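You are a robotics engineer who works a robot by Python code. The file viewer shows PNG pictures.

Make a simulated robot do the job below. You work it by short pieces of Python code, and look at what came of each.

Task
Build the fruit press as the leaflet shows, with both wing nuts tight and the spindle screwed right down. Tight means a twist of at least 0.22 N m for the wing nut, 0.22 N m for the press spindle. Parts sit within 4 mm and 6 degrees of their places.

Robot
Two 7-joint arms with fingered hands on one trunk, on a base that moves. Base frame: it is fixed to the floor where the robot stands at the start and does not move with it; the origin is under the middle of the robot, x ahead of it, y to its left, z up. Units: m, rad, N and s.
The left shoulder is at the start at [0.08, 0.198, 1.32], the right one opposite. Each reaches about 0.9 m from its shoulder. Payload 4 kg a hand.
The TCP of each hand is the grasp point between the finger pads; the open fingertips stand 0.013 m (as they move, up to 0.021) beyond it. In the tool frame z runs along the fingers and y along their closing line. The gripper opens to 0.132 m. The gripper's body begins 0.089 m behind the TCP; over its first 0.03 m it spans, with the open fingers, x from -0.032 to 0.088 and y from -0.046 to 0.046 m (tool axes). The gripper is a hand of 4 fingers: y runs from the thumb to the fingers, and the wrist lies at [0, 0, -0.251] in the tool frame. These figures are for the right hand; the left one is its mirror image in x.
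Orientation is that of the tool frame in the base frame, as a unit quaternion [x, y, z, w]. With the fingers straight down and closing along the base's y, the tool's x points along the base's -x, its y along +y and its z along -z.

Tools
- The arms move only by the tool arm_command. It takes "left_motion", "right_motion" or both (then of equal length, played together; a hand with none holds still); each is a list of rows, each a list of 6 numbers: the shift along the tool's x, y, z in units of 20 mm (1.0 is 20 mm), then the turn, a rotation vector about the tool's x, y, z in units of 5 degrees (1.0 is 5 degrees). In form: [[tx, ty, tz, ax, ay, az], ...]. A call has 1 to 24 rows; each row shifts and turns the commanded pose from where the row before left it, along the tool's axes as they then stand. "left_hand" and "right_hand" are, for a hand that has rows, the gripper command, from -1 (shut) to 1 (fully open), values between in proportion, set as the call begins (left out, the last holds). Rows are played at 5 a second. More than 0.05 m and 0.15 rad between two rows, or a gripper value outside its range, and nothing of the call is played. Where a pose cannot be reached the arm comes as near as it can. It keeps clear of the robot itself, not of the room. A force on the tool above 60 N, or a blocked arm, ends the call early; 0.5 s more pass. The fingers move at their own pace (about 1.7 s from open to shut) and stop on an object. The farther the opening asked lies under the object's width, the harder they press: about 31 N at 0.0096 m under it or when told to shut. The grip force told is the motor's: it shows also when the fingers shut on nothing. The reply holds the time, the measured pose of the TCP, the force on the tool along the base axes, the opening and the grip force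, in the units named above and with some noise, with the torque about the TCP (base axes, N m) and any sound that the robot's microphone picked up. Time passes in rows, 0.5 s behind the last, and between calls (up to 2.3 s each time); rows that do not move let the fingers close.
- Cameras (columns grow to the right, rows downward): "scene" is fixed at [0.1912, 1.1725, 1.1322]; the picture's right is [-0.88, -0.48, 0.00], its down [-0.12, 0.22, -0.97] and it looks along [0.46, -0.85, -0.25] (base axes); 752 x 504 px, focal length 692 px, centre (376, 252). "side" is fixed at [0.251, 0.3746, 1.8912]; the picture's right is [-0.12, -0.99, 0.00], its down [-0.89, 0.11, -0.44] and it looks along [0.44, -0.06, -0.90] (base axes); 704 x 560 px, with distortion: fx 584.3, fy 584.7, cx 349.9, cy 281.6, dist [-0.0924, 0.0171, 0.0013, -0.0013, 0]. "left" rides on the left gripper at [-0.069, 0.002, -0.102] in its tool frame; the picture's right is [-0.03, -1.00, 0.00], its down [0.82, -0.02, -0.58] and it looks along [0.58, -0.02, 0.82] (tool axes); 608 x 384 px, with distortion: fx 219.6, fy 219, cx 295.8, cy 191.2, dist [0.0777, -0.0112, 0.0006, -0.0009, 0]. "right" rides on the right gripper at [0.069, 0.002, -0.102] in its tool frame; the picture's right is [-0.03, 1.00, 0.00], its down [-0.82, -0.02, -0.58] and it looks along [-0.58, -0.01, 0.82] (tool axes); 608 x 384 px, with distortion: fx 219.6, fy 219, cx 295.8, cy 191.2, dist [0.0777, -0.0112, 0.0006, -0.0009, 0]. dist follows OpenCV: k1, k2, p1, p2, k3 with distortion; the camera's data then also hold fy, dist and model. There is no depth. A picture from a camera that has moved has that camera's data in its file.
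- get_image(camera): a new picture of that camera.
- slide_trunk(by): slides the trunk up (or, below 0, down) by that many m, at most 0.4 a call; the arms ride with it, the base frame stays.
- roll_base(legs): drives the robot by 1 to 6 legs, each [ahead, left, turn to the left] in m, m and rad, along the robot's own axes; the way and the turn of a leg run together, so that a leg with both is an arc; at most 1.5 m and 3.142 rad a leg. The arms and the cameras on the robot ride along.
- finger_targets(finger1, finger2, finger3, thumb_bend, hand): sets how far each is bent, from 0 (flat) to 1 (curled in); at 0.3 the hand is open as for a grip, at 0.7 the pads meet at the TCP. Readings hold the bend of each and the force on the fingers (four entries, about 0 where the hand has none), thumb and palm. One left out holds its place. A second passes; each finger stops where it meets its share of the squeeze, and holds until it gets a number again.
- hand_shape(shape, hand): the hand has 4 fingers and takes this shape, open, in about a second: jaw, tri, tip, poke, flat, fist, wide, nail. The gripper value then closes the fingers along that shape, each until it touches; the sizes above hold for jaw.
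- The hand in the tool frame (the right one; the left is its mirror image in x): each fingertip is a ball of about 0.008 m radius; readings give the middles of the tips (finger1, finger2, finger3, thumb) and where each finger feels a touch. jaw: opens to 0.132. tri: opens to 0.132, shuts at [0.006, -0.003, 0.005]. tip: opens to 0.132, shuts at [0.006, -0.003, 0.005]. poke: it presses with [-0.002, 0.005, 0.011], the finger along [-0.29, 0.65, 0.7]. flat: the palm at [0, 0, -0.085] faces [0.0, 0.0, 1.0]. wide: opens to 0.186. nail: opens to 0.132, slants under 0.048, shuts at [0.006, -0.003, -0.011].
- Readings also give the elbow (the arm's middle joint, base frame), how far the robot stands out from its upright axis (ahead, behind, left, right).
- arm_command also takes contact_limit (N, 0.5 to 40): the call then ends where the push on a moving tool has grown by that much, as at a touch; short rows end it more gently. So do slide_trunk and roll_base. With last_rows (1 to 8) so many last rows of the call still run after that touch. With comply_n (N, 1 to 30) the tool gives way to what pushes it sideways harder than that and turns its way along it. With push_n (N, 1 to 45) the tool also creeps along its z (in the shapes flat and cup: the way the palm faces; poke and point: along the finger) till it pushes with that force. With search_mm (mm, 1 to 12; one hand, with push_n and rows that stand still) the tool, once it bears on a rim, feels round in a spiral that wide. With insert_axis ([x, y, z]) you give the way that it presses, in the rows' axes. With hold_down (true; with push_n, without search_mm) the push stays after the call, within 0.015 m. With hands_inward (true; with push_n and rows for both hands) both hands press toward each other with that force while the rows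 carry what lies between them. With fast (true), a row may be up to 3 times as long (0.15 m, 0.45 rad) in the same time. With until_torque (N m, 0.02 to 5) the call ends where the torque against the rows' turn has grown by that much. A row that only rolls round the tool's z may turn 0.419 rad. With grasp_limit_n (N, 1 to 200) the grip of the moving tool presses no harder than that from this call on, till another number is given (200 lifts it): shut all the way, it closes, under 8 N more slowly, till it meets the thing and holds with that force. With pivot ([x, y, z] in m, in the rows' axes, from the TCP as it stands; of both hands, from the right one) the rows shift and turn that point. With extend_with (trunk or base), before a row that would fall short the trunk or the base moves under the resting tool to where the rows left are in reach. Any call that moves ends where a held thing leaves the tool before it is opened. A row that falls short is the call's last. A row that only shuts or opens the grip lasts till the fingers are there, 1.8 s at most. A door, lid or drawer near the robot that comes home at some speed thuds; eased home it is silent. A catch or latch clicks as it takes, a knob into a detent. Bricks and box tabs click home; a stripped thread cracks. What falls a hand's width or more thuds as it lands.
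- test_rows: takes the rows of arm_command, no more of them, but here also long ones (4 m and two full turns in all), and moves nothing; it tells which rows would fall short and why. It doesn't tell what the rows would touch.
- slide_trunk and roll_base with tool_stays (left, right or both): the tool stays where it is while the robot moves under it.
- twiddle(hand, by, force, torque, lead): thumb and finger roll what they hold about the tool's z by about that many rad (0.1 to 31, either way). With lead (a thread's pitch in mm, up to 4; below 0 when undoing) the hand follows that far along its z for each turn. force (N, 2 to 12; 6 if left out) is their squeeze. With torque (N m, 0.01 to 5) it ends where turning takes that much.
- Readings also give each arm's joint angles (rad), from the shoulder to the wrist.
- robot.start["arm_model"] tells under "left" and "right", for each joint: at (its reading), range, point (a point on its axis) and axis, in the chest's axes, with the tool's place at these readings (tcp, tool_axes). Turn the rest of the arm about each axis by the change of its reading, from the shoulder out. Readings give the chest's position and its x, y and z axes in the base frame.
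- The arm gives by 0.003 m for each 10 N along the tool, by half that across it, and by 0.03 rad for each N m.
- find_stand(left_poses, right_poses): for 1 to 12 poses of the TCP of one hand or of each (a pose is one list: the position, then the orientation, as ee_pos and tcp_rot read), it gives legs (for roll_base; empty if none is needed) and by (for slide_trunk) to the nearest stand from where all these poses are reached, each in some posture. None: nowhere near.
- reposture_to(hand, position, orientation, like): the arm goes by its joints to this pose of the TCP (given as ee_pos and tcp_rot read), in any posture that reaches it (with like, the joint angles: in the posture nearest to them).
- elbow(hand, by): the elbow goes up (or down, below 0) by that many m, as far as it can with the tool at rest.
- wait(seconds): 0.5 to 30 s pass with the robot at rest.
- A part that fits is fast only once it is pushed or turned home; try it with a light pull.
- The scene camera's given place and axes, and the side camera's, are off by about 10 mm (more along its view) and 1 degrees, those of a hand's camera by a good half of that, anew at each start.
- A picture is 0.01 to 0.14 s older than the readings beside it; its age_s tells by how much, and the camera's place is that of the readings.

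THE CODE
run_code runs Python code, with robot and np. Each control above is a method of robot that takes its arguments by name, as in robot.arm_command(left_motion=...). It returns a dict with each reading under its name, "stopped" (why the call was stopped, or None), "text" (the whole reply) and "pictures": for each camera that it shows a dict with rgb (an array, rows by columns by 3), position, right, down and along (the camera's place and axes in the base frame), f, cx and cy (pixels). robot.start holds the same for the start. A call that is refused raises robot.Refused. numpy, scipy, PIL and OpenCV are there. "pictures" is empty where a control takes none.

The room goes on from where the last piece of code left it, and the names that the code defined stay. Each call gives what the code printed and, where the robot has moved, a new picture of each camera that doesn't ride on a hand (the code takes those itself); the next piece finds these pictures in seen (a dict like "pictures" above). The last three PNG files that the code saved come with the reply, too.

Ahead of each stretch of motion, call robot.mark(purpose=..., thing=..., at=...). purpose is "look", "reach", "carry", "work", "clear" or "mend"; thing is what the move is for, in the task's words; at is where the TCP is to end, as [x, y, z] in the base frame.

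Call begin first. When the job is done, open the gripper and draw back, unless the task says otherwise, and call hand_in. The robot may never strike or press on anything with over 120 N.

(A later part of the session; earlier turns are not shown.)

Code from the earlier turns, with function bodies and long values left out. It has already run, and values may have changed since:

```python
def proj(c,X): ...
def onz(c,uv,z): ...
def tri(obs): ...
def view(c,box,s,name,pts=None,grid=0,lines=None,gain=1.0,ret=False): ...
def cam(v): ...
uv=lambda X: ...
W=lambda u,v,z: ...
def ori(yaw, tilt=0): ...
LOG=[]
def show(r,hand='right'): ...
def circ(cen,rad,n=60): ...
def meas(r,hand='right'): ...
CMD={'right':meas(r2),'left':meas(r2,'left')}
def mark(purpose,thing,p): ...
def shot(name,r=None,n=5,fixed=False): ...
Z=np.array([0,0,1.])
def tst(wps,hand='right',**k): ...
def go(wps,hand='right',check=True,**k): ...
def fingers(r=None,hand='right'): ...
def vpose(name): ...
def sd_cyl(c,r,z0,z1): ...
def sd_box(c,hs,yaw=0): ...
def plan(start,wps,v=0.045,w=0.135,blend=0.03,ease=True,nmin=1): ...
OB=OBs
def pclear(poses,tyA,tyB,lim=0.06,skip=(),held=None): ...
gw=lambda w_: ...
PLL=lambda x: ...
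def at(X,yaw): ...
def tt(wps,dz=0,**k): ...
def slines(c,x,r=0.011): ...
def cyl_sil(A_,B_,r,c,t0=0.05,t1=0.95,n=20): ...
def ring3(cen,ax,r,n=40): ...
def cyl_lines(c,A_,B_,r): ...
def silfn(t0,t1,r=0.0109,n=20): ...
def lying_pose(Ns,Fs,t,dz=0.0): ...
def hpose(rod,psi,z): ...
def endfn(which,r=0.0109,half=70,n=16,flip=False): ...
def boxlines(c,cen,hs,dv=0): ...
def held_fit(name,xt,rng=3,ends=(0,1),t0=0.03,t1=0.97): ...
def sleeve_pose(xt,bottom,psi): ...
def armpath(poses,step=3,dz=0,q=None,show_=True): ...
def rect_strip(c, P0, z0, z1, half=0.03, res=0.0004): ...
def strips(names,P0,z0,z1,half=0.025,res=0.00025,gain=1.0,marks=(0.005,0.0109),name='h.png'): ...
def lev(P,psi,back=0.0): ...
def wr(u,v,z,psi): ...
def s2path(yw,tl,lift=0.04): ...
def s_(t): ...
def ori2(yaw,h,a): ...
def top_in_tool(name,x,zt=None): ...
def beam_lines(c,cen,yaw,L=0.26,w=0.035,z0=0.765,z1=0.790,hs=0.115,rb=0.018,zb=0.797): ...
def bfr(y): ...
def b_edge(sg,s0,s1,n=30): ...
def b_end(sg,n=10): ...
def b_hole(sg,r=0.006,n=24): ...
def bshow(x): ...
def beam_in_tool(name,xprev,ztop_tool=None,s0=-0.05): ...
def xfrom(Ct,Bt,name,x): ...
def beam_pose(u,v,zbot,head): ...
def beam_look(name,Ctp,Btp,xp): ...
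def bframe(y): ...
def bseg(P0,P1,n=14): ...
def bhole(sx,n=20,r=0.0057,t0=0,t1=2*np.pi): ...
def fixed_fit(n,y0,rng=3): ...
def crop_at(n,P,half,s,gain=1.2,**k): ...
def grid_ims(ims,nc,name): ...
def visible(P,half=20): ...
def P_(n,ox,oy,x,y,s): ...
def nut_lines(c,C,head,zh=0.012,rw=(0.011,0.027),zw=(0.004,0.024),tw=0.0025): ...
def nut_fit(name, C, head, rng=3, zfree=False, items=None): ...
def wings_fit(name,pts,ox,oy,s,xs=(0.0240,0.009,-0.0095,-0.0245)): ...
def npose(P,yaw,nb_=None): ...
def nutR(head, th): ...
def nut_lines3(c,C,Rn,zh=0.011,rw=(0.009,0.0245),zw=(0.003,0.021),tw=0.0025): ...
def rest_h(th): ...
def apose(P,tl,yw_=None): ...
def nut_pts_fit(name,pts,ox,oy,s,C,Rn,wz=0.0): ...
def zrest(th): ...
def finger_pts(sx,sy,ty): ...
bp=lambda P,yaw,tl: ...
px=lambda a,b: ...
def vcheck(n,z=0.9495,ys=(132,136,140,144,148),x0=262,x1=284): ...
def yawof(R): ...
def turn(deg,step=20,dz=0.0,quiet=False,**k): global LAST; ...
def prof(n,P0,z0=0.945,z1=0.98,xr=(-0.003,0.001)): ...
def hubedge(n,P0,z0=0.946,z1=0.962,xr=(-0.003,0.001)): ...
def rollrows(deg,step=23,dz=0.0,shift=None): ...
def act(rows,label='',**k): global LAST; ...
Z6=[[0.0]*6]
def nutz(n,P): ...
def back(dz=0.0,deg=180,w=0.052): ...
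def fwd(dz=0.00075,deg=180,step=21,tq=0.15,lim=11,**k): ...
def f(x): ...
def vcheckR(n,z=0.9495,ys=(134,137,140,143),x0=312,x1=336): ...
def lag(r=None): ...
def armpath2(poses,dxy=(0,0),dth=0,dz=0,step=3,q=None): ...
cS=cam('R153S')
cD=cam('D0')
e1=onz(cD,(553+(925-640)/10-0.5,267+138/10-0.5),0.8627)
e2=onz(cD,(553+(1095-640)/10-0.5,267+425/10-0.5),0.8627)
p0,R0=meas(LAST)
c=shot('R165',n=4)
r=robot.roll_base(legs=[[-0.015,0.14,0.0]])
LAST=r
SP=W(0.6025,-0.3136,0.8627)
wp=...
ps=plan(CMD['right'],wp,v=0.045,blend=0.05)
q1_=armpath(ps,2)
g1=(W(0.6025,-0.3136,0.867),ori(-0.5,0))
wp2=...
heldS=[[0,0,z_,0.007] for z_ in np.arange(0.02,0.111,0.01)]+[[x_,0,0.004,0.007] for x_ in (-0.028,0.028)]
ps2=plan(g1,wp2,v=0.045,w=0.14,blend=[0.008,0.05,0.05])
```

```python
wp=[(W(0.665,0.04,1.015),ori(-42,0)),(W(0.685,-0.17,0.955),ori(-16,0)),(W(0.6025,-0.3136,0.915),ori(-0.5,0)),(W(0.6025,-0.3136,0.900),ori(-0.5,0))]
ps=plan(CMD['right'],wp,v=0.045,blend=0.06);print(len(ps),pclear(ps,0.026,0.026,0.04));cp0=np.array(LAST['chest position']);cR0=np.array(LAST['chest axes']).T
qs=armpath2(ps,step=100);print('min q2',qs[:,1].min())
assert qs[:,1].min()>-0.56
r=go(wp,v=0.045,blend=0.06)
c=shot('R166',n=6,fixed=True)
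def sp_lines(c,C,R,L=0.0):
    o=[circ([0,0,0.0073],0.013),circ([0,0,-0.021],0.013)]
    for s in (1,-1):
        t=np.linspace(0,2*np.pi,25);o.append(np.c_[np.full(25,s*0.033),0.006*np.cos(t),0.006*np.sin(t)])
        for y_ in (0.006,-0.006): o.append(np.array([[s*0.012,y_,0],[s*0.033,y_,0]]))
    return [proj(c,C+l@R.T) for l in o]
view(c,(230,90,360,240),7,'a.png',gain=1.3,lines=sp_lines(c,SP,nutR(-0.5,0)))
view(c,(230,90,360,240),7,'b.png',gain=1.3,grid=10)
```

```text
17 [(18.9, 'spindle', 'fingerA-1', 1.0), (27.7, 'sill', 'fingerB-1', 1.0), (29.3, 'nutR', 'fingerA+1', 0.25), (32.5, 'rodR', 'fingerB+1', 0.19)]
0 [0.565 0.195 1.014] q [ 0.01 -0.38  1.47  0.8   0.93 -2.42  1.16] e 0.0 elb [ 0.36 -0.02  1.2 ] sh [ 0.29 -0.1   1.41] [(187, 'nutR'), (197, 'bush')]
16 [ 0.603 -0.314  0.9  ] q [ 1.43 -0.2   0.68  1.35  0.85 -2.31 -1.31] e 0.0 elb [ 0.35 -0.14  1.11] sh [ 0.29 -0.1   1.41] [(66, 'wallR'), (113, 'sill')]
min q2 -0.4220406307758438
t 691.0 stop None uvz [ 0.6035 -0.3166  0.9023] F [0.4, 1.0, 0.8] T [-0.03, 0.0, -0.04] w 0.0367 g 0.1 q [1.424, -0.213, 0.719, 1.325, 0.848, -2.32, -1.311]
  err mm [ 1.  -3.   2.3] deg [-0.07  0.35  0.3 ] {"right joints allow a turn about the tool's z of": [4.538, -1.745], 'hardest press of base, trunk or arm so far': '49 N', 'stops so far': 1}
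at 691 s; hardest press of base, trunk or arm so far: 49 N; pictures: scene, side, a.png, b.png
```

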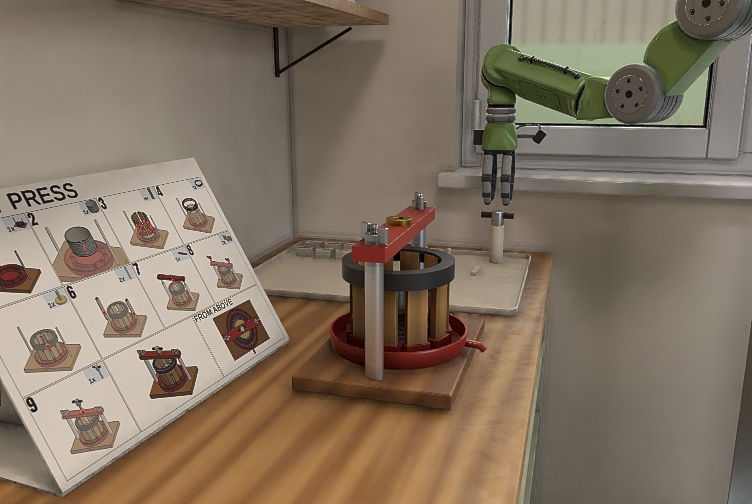

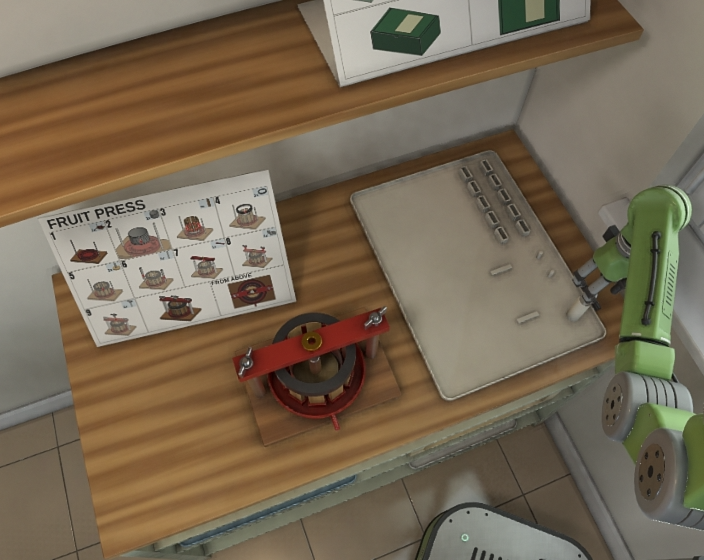

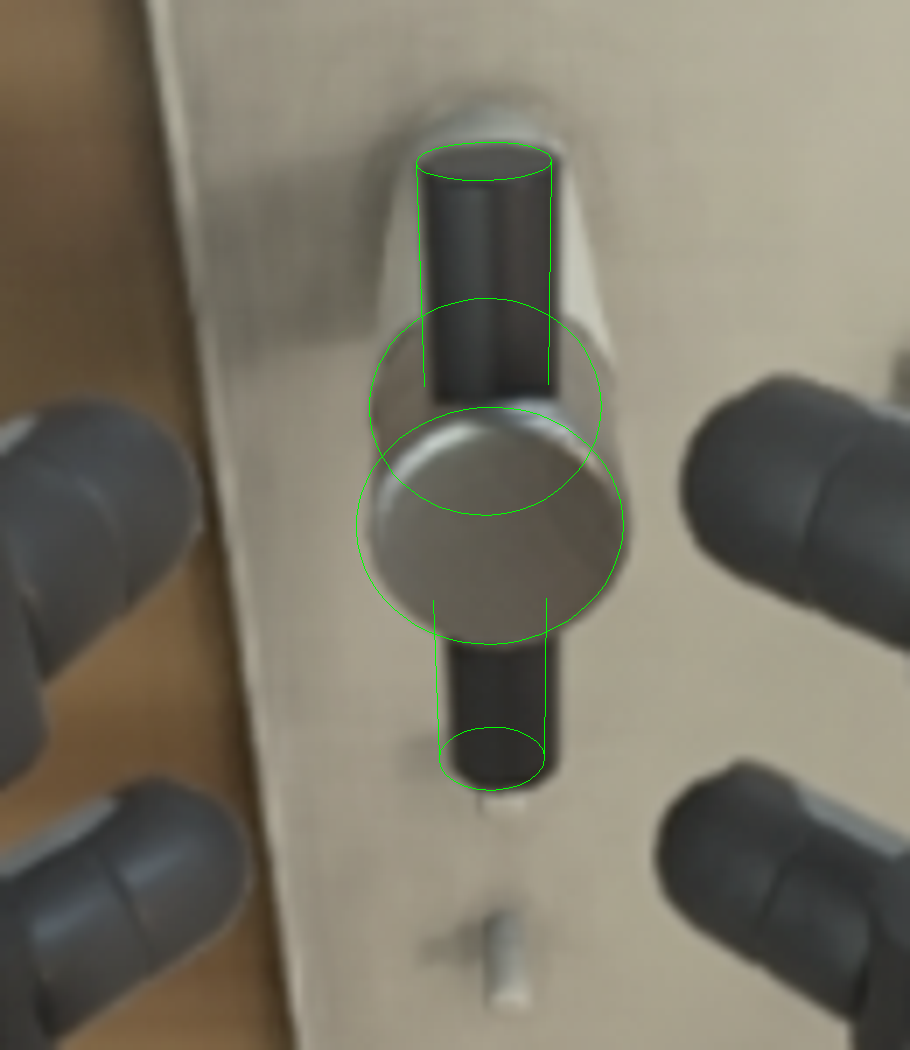

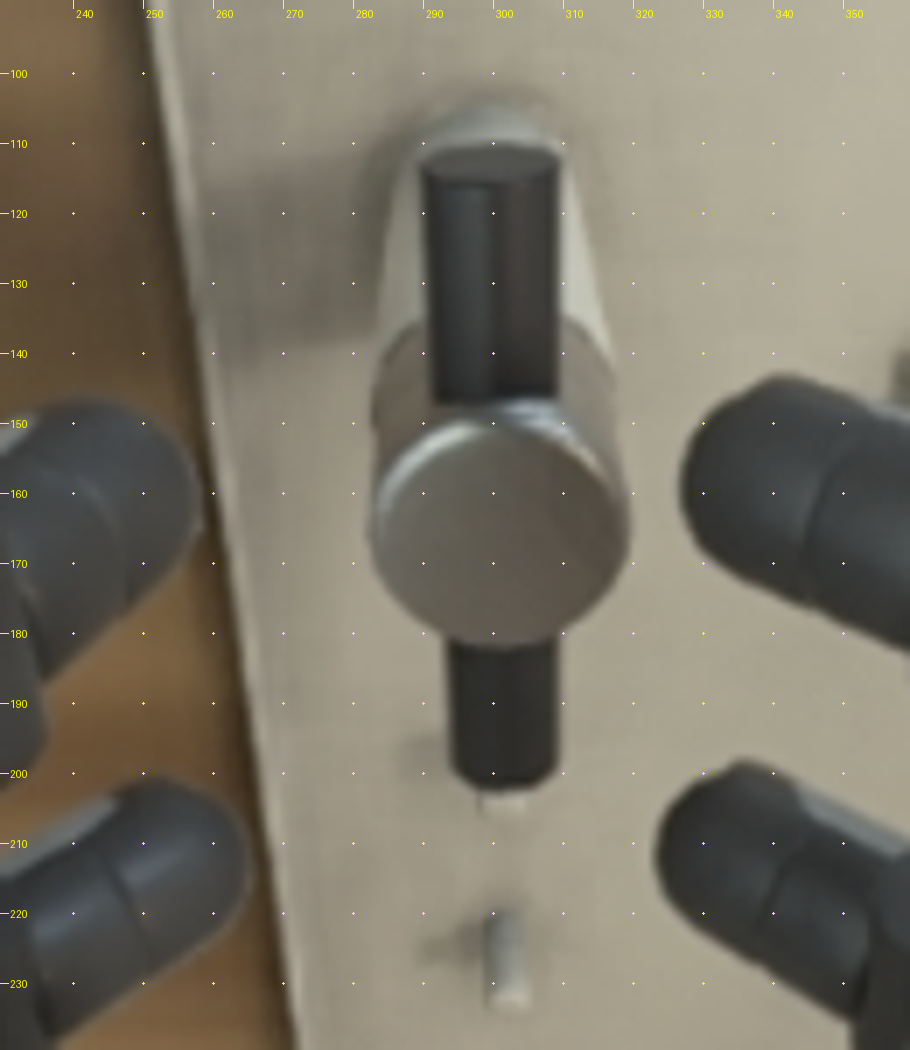

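```python
pv,_=vpose('R166');e=pv-CMD['right'][0];print(uv(e))
SP=W(0.6027,-0.3126,0.8627)
G=SP+0.0043*Z-e*np.array([1,1,1.1])
r=go([(G+0.012*Z,ori(0,0)),(G,ori(0,0))],v=0.02,grip=gw(0.032),contact_limit=4,hold=1,blend=0.005);fingers()
c=shot('R167',n=6,fixed=True)
p,R=meas(r);T_=np.array([p+R@np.array(t) for t in r['right_fingertips']]);print(uv(vpose('R167')[0]))
view(c,(220,110,380,270),6,'a.png',gain=1.3,lines=sp_lines(c,SP,nutR(0.2,0)),pts=proj(c,T_))
strips(['R167S'],SP,0.83,0.90,half=0.045,res=0.00015,name='b.png',marks=(0.013,0.018))
```

```text
[ 0.0007 -0.0037  0.0024]
t 693.0 stop None uvz [ 0.6027 -0.3111  0.8648] F [0.5, -0.3, 0.8] T [0.01, -0.03, -0.04] w 0.0311 g 0.1 q [1.414, -0.183, 0.616, 1.302, 0.749, -2.161, -1.4]
  err mm [ 0.7 -2.2  0.4] deg [-0.08  0.35 -0.2 ] {"right joints allow a turn about the tool's z of": [4.538, -1.571], 'hardest press of base, trunk or arm so far': '49 N', 'stops so far': 1}
  bend [0.6, 0.61, 0.61, 0.61] forces [0.1, 0.1, 0.1, 0.0, 0.0, 0.0] tips [[0.0174, 0.0245, 0.0051], [-0.0183, 0.0229, 0.0047], [-0.0172, -0.0243, 0.0049], [0.0179, -0.0241, 0.0062]] touch None
[ 0.6028 -0.3127  0.8646]
at 693 s; hardest press of base, trunk or arm so far: 49 N; pictures: scene, side, a.png, b.png
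```

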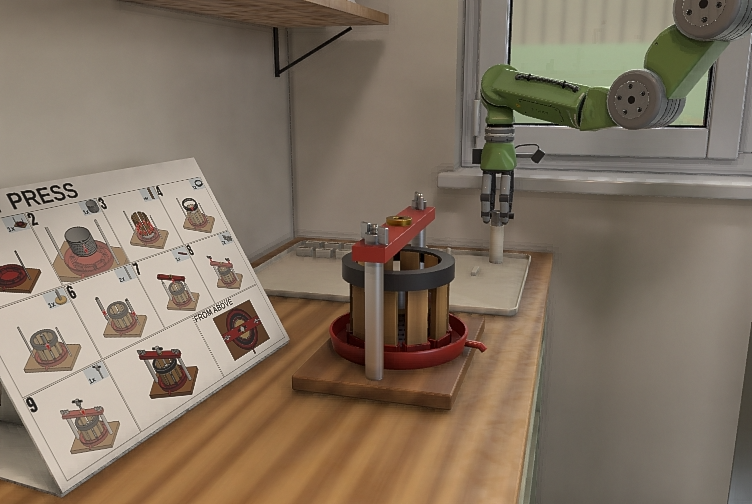

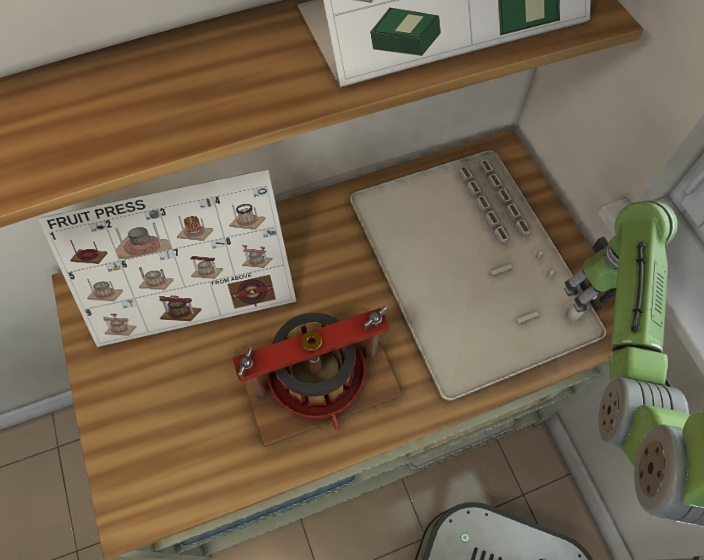

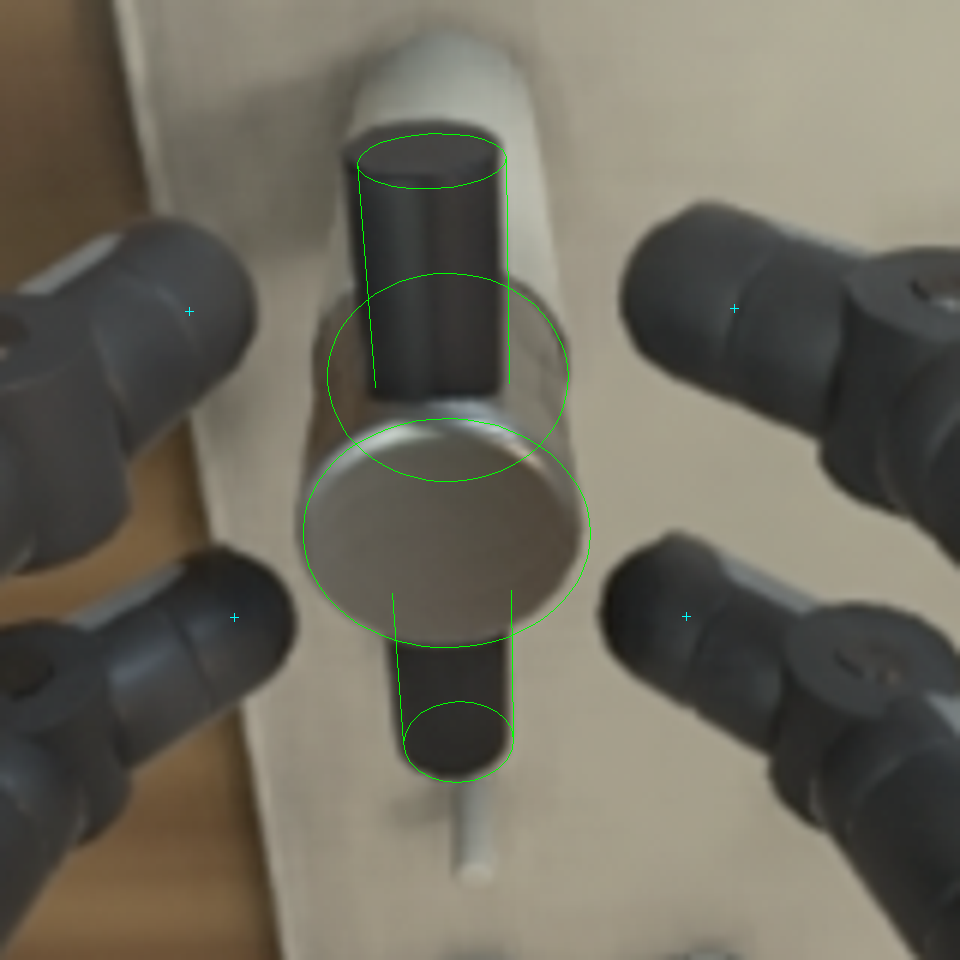

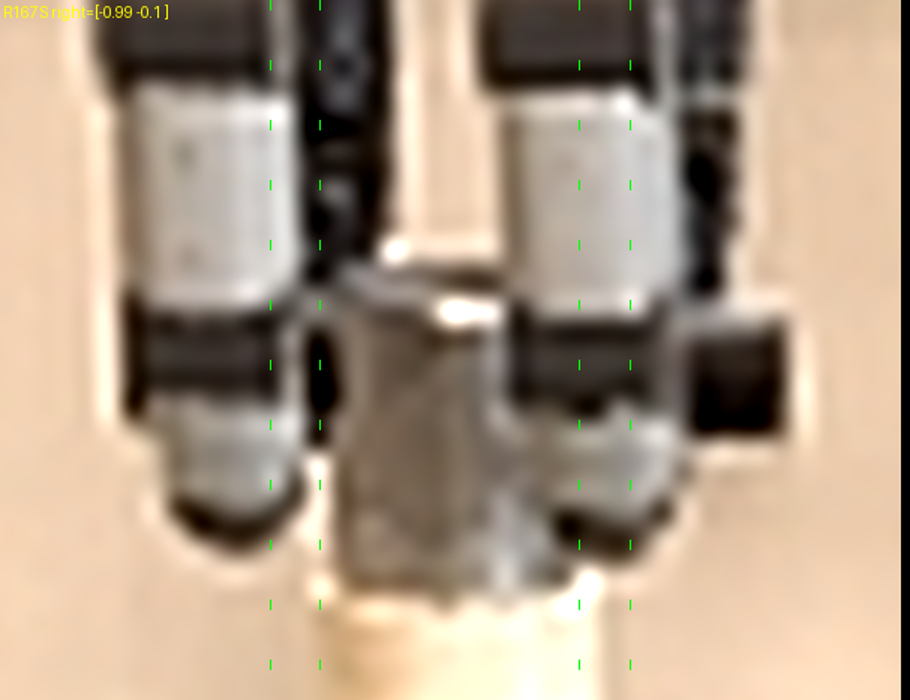

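```python
p0,R0=CMD['right']
r=go([(p0+0.0016*Z+R0@np.array([0.0003,-0.0004,0]),R0)],grip=-1,grasp_limit_n=16,hold=3,quiet=True,check=False)
if min(r['right_finger forces'][i] for i in (0,1,2,4))<6: r=go([],hold=3,quiet=True)
show(r);fingers(r);print(r['right_mean force'])
c=shot('R168',n=6,fixed=True);print(uv(vpose('R168')[0]))
view(c,(220,110,380,270),6,'a.png',gain=1.3,lines=sp_lines(c,SP,nutR(0.2,0)))
strips(['R168S'],SP,0.83,0.90,half=0.045,res=0.00015,name='b.png',marks=(0.013,0.018))
```

```text
t 695.1 stop None uvz [ 0.6029 -0.3115  0.8647] F [0.7, -0.3, -0.4] T [-0.01, 0.0, 0.02] w 0.0102 g 16.4 q [1.414, -0.188, 0.621, 1.306, 0.754, -2.169, -1.396]
  bend [0.68, 0.69, 0.68, 0.67] forces [13.9, 13.7, 13.7, 0.1, 13.5, 0.0] tips [[0.0187, 0.0112, 0.0045], [-0.0176, 0.0113, 0.004], [-0.0179, -0.0111, 0.0044], [0.0182, -0.0107, 0.004]] touch [[0.0192, 0.0059, 0.0036], [-0.0182, 0.0057, 0.0031], [-0.0183, -0.0071, 0.0036], [0.0174, -0.0071, 0.0033]]
[-0.03, 0.25, 0.17]
[ 0.6027 -0.3122  0.8663]
at 695 s; hardest press of base, trunk or arm so far: 49 N; pictures: scene, side, a.png, b.png
```

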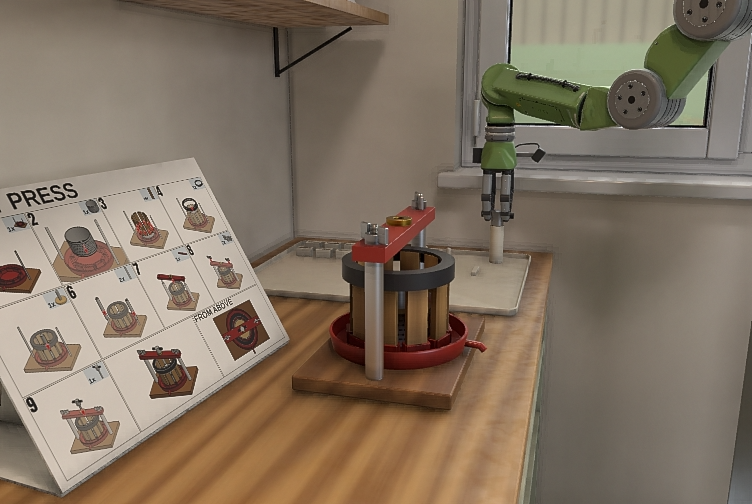

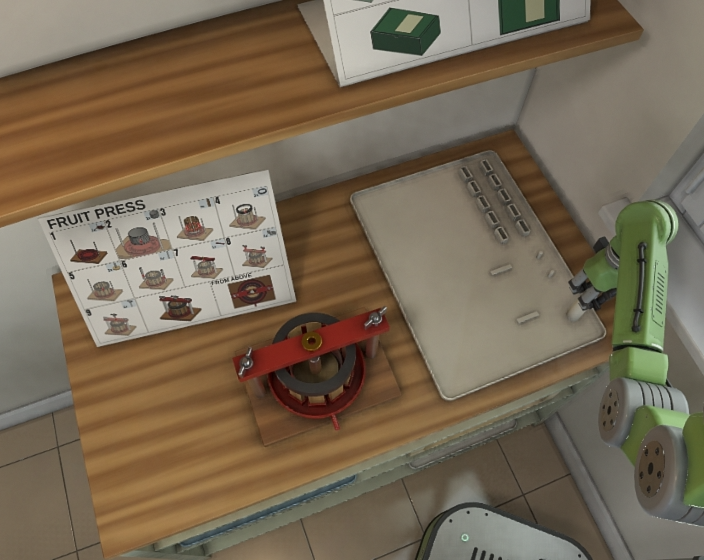

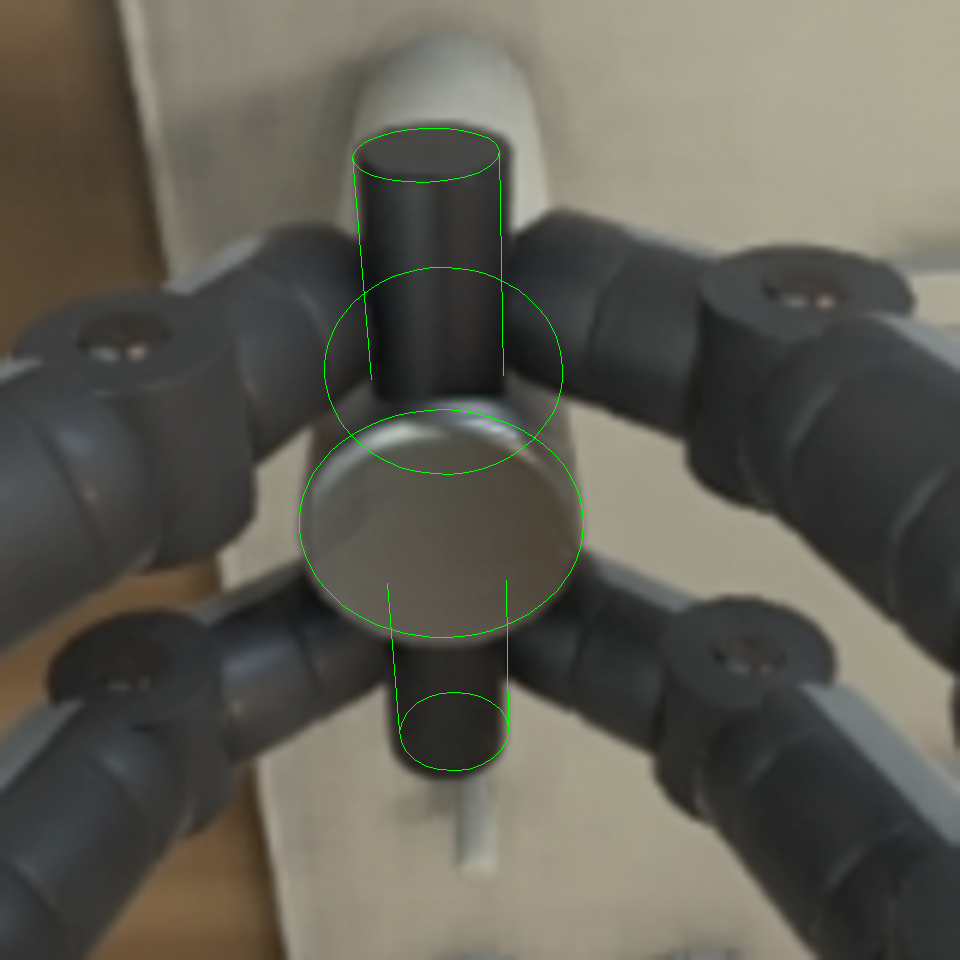

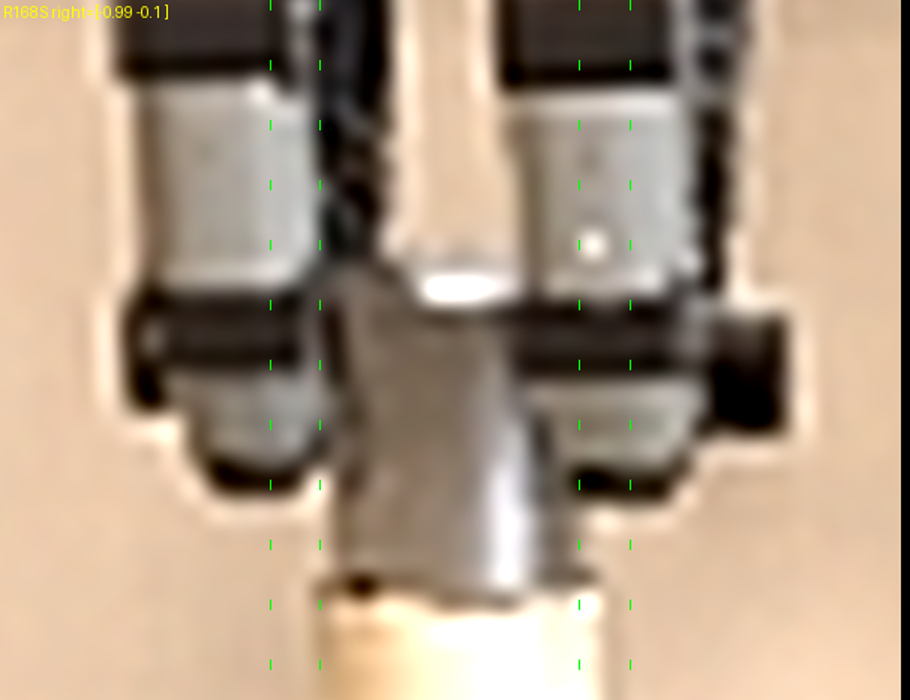

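```python
p0,R0=CMD['right']
mark('carry','press spindle',W(0.6728,0.2345,0.99))
r=go([(p0+0.096*Z,R0)],v=0.016,hold=2);fingers()
c=shot('R169',n=6,fixed=True);print(uv(vpose('R169')[0]))
strips(['R169S'],SP,0.83,0.98,half=0.045,res=0.00022,name='b.png',marks=(0.006,0.013))
view(c,(220,60,380,270),5,'a.png',gain=1.3)
```

```text
t 697.6 stop None uvz [ 0.6037 -0.3107  0.9631] F [-0.6, 0.1, -2.6] T [0.01, -0.01, -0.03] w 0.01 g 16.3 q [1.414, -0.283, 0.925, 1.323, 1.052, -2.592, -1.105]
  err mm [ 2.  -1.4  1.1] deg [-0.06  0.47  0.26] {'right_mean force': [-0.37, 0.04, -2.08], "right joints allow a turn about the tool's z of": [4.363, -2.094], 'hardest press of base, trunk or arm so far': '49 N', 'stops so far': 1}
  bend [0.68, 0.69, 0.68, 0.67] forces [14.2, 13.4, 13.2, 0.0, 14.3, 0.1] tips [[0.0187, 0.0112, 0.0045], [-0.0174, 0.0108, 0.005], [-0.0179, -0.0111, 0.0044], [0.0182, -0.0107, 0.004]] touch [[0.0183, 0.0059, 0.004], [-0.0181, 0.0058, 0.003], [-0.0177, -0.0068, 0.0033], [0.0179, -0.006, 0.0031]]
[ 0.6036 -0.3115  0.9636]
at 698 s; hardest press of base, trunk or arm so far: 49 N; pictures: scene, side, b.png, a.png
```

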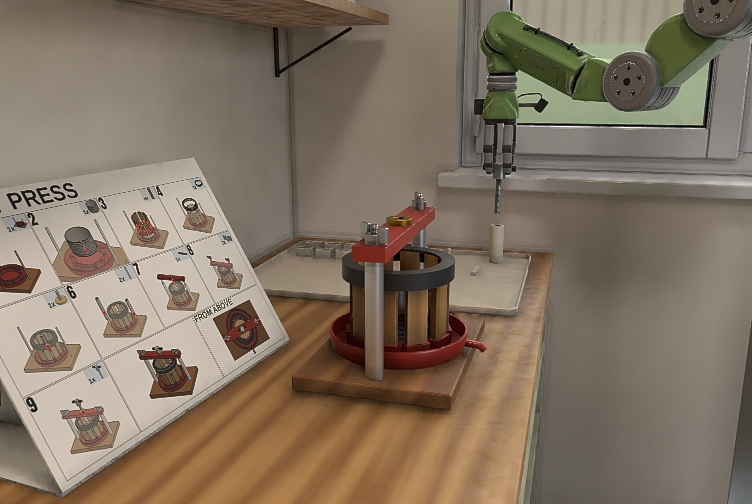

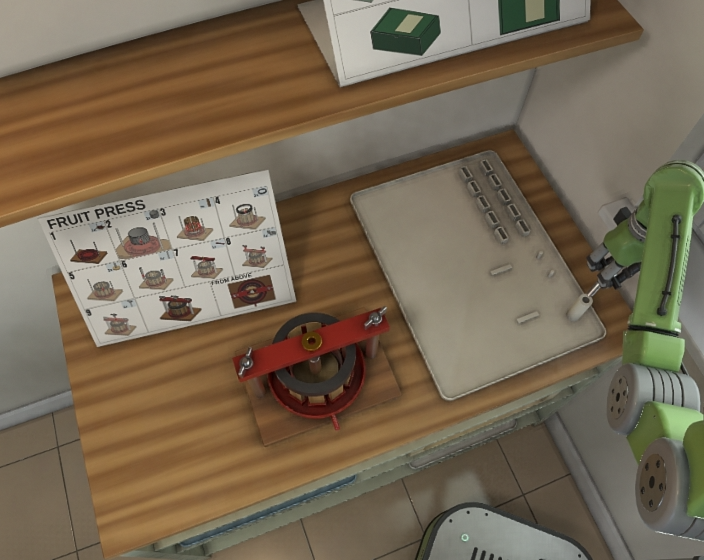

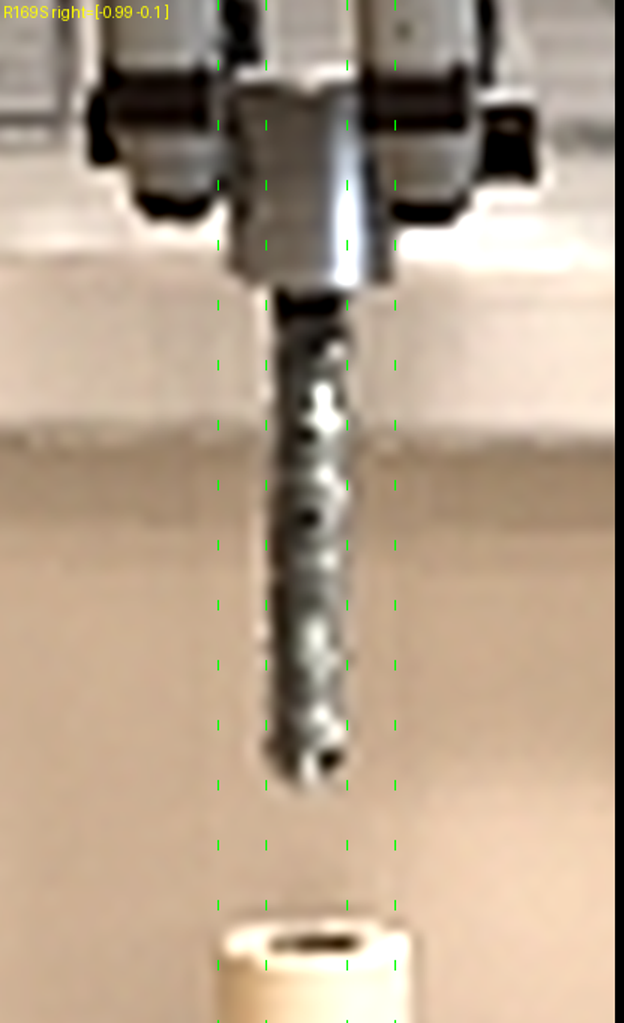

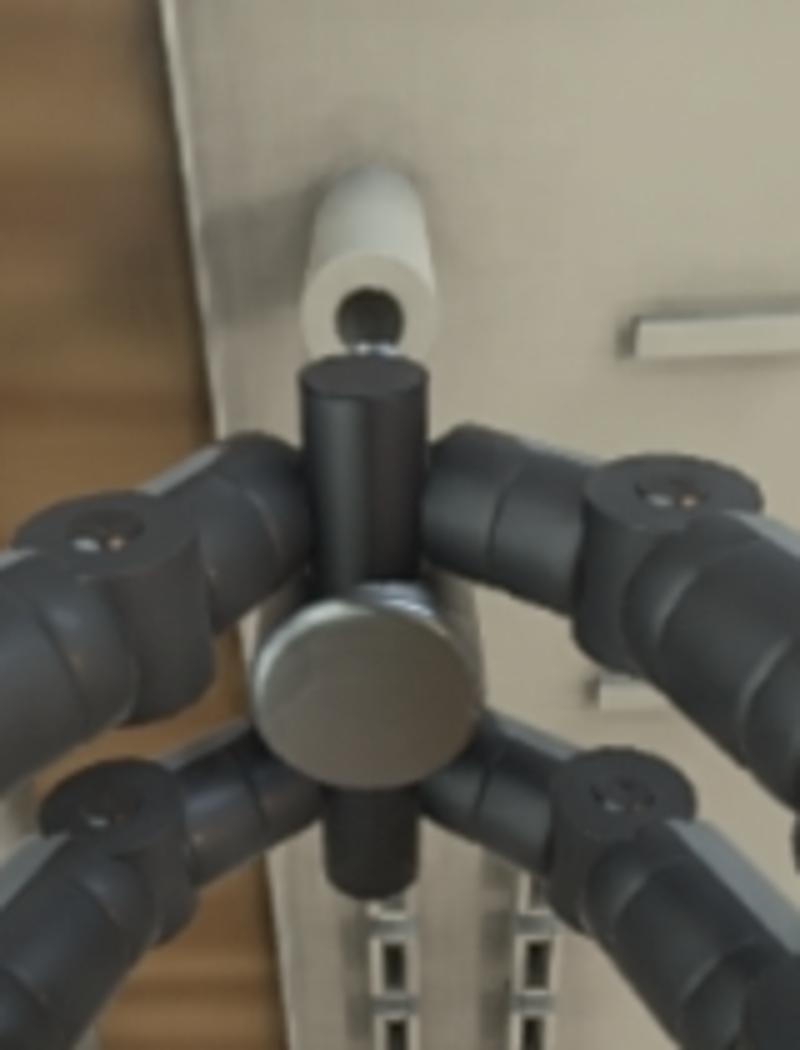

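```python
OB['spindle']=sd_cyl((0.6025,-0.3136),0.0145,0.765,0.843)
heldS=[[0,0,z_,0.006] for z_ in np.arange(0.022,0.0925,0.01)]+[[x_,0,0.003,0.007] for x_ in (-0.028,0.028)]
wp2=[(W(0.675,-0.17,1.02),ori(50,0)),(W(0.69,0.05,1.108),ori(122,0)),(W(0.678,0.19,1.10),ori(168,0)),(W(0.6715,0.2350,1.070),ori(182,0))]
ps2=plan(CMD['right'],wp2,v=0.045,w=0.14,blend=0.05);print(len(ps2),pclear(ps2,0.012,0.012,0.04,held=heldS),tst(wp2,v=0.045,w=0.14,blend=0.05))
qs=armpath2(ps2,step=6);print('min q2',qs[:,1].min())
assert qs[:,1].min()>-0.56
r=go(wp2,v=0.045,w=0.14,blend=0.05);fingers()
c=shot('R170',n=6,fixed=True);print(uv(vpose('R170')[0]))
PB=W(0.6728,0.2343,0.958)
strips(['R170S','R170D'],PB,0.94,1.08,half=0.03,res=0.0002,name='b.png',marks=(0.006,0.019))
view(c,(230,70,360,250),6,'a.png',gain=1.3,grid=10)
```

```text
26 [(14.0, 'bush', 'held', 1.0), (22.5, 'beam', 'held', 1.0), (24.4, 'spindle', 'held', 0.0), (33.0, 'nutR', 'held', 0.76), (35.4, 'rodR', 'held', 0.72)] None
0 [ 0.606 -0.301  0.965] q [ 1.39 -0.28  0.92  1.33  1.06 -2.59 -1.13] e 0.0001 elb [ 0.36 -0.14  1.13] sh [ 0.29 -0.1   1.41] [(79, 'wallR'), (176, 'sill')]
6 [ 0.669 -0.175  1.018] q [ 1.02 -0.28  1.12  1.22  1.29 -2.85 -1.3 ] e 0.0 elb [ 0.39 -0.12  1.16] sh [ 0.29 -0.1   1.41] [(133, 'shelf'), (205, 'wallR')]
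12 [ 0.684 -0.032  1.075] q [ 0.66 -0.32  1.49  0.88  1.3  -2.86 -1.77] e 0.0 elb [ 0.4  -0.08  1.21] sh [ 0.29 -0.1   1.41] [(117, 'shelf'), (252, 'nutR')]
18 [0.685 0.114 1.104] q [ 0.34 -0.04  1.44  0.67  1.3  -2.86 -2.28] e 0.0 elb [ 0.43 -0.02  1.24] sh [ 0.29 -0.1   1.41] [(117, 'shelf'), (254, 'nutR')]
24 [0.672 0.229 1.074] q [ 0.12  0.29  0.92  0.84  1.24 -2.8  -2.77] e 0.0 elb [0.45 0.04 1.22] sh [ 0.29 -0.1   1.41] [(129, 'shelf'), (223, 'nutR')]
25 [0.671 0.235 1.07 ] q [ 0.11  0.31  0.88  0.86  1.23 -2.78 -2.81] e 0.0001 elb [0.45 0.05 1.22] sh [ 0.29 -0.1   1.41] [(130, 'shelf'), (220, 'nutR')]
min q2 -0.3397014146463174
t 704.6 stop None uvz [0.6742 0.2322 1.0697] F [-1.1, -0.2, -2.9] T [-0.01, -0.02, 0.04] w 0.0106 g 15.5 q [0.113, 0.311, 0.857, 0.876, 1.237, -2.796, -2.8]
  err mm [ 2.7 -2.8 -0.3] deg [0.02 0.23 0.11] {"right joints allow a turn about the tool's z of": [6.283, -0.175], 'hardest press of base, trunk or arm so far': '49 N', 'stops so far': 1}
  bend [0.68, 0.69, 0.68, 0.67] forces [15.1, 13.2, 12.3, 0.0, 16.2, 0.1] tips [[0.0187, 0.0112, 0.0045], [-0.0179, 0.0097, 0.0047], [-0.0179, -0.0111, 0.0044], [0.0182, -0.0107, 0.004]] touch [[0.0189, 0.0079, 0.0034], [-0.018, 0.0064, 0.0029], [-0.0188, -0.0074, 0.0031], [0.0177, -0.0058, 0.0028]]
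[0.6729 0.2339 1.0698]
at 705 s; hardest press of base, trunk or arm so far: 49 N; pictures: scene, side, b.png, a.png
```

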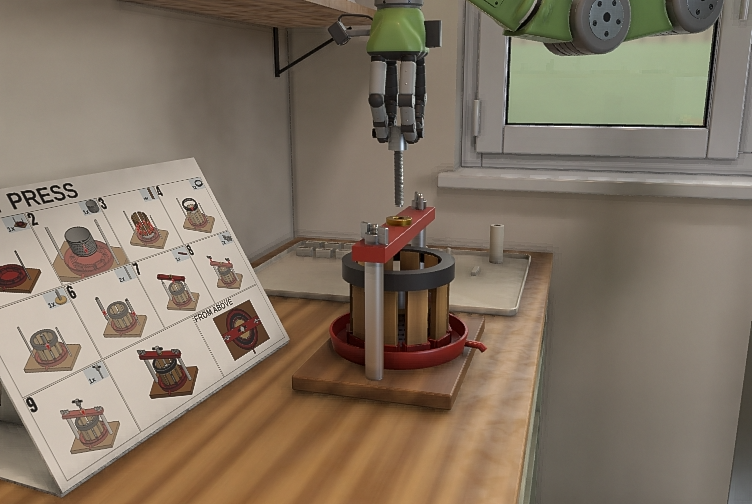

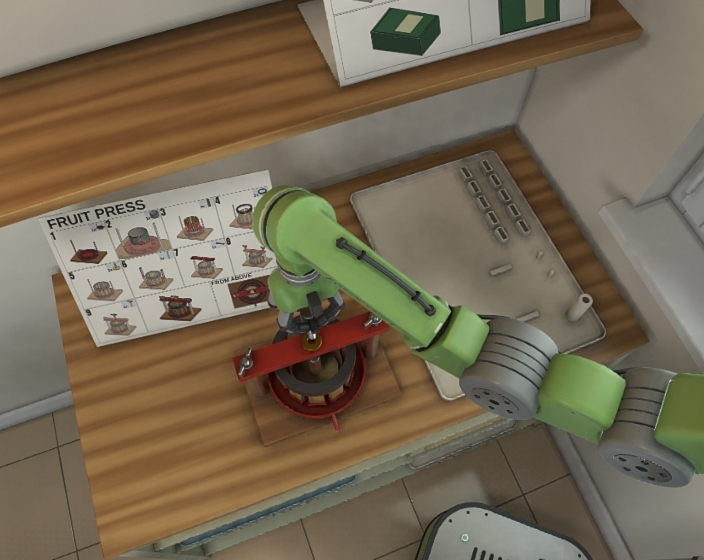

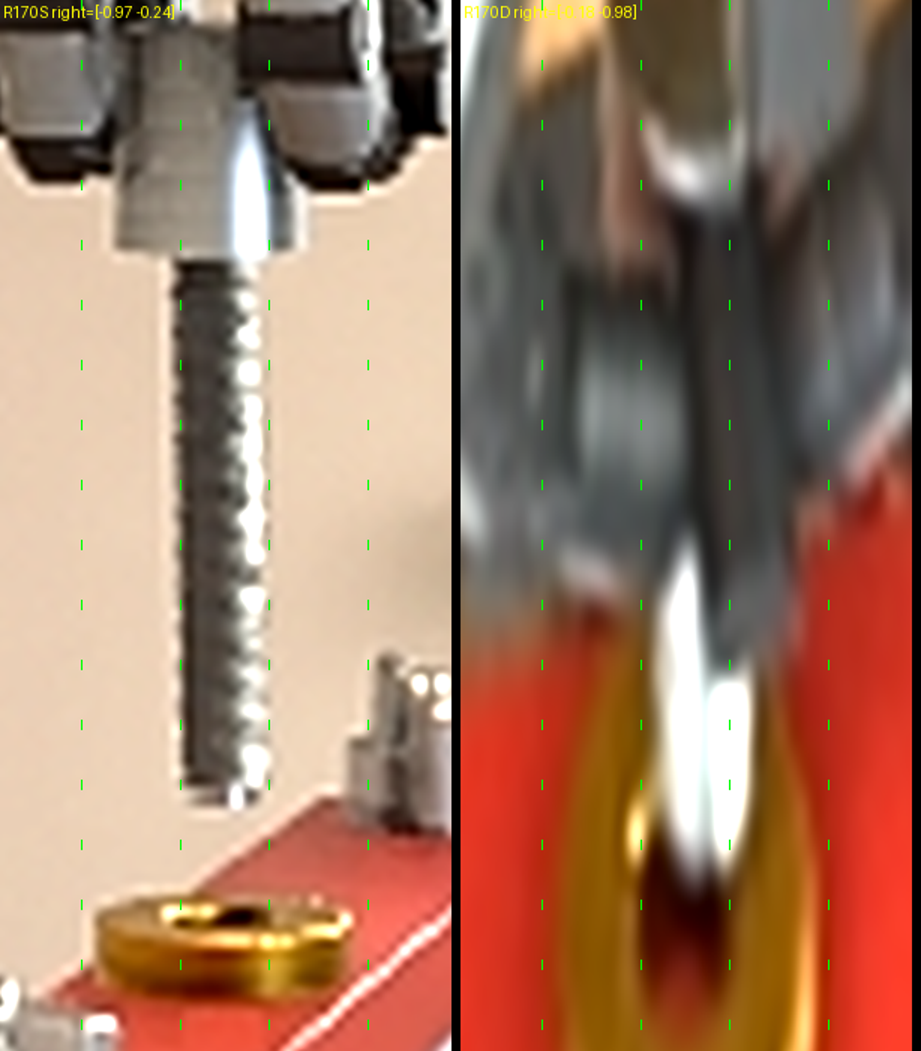

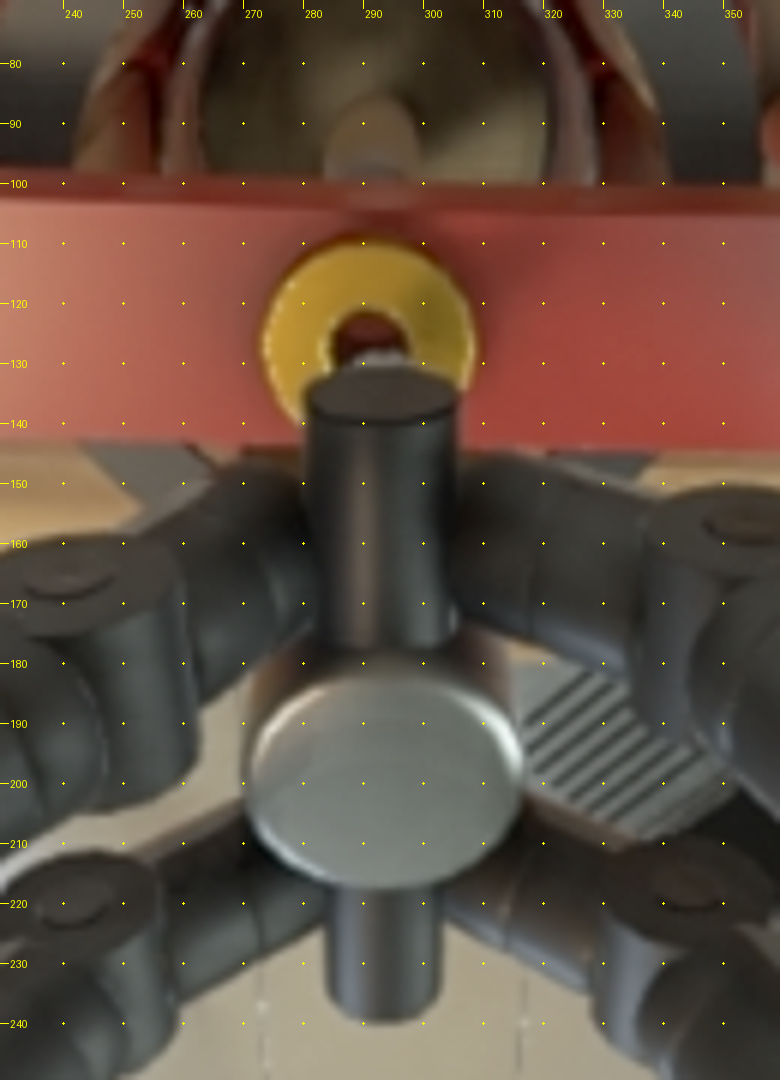

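```python
p0,R0=CMD['right'];pm0=meas(LAST)[0]
r=go([(p0+W(0.0,0.0022,-0.010),R0)],v=0.006,hold=1,contact_limit=3)
print('moved',(uv(meas(r)[0]-pm0)*1000).round(1))
c=shot('R171',n=6,fixed=True);print(uv(vpose('R171')[0]))
strips(['R171S','R171D'],PB,0.935,1.0,half=0.022,res=0.00012,name='b.png',marks=(0.006,0.017))
view(c,(265,105,320,150),16,'a.png',gain=1.3,grid=5)
```

```text
t 705.9 stop None uvz [0.6728 0.2347 1.0579] F [0.5, -0.1, -2.4] T [0.02, -0.03, -0.02] w 0.0106 g 15.7 q [0.108, 0.318, 0.806, 0.908, 1.206, -2.763, -2.824]
  err mm [ 1.3 -2.5 -2.1] deg [-0.09  0.24  0.11] {"right joints allow a turn about the tool's z of": [6.283, -0.175], 'hardest press of base, trunk or arm so far': '49 N', 'stops so far': 1}
moved [ -1.4   2.5 -11.8]
[0.6716 0.2364 1.0593]
at 706 s; hardest press of base, trunk or arm so far: 49 N; pictures: scene, side, b.png, a.png
```

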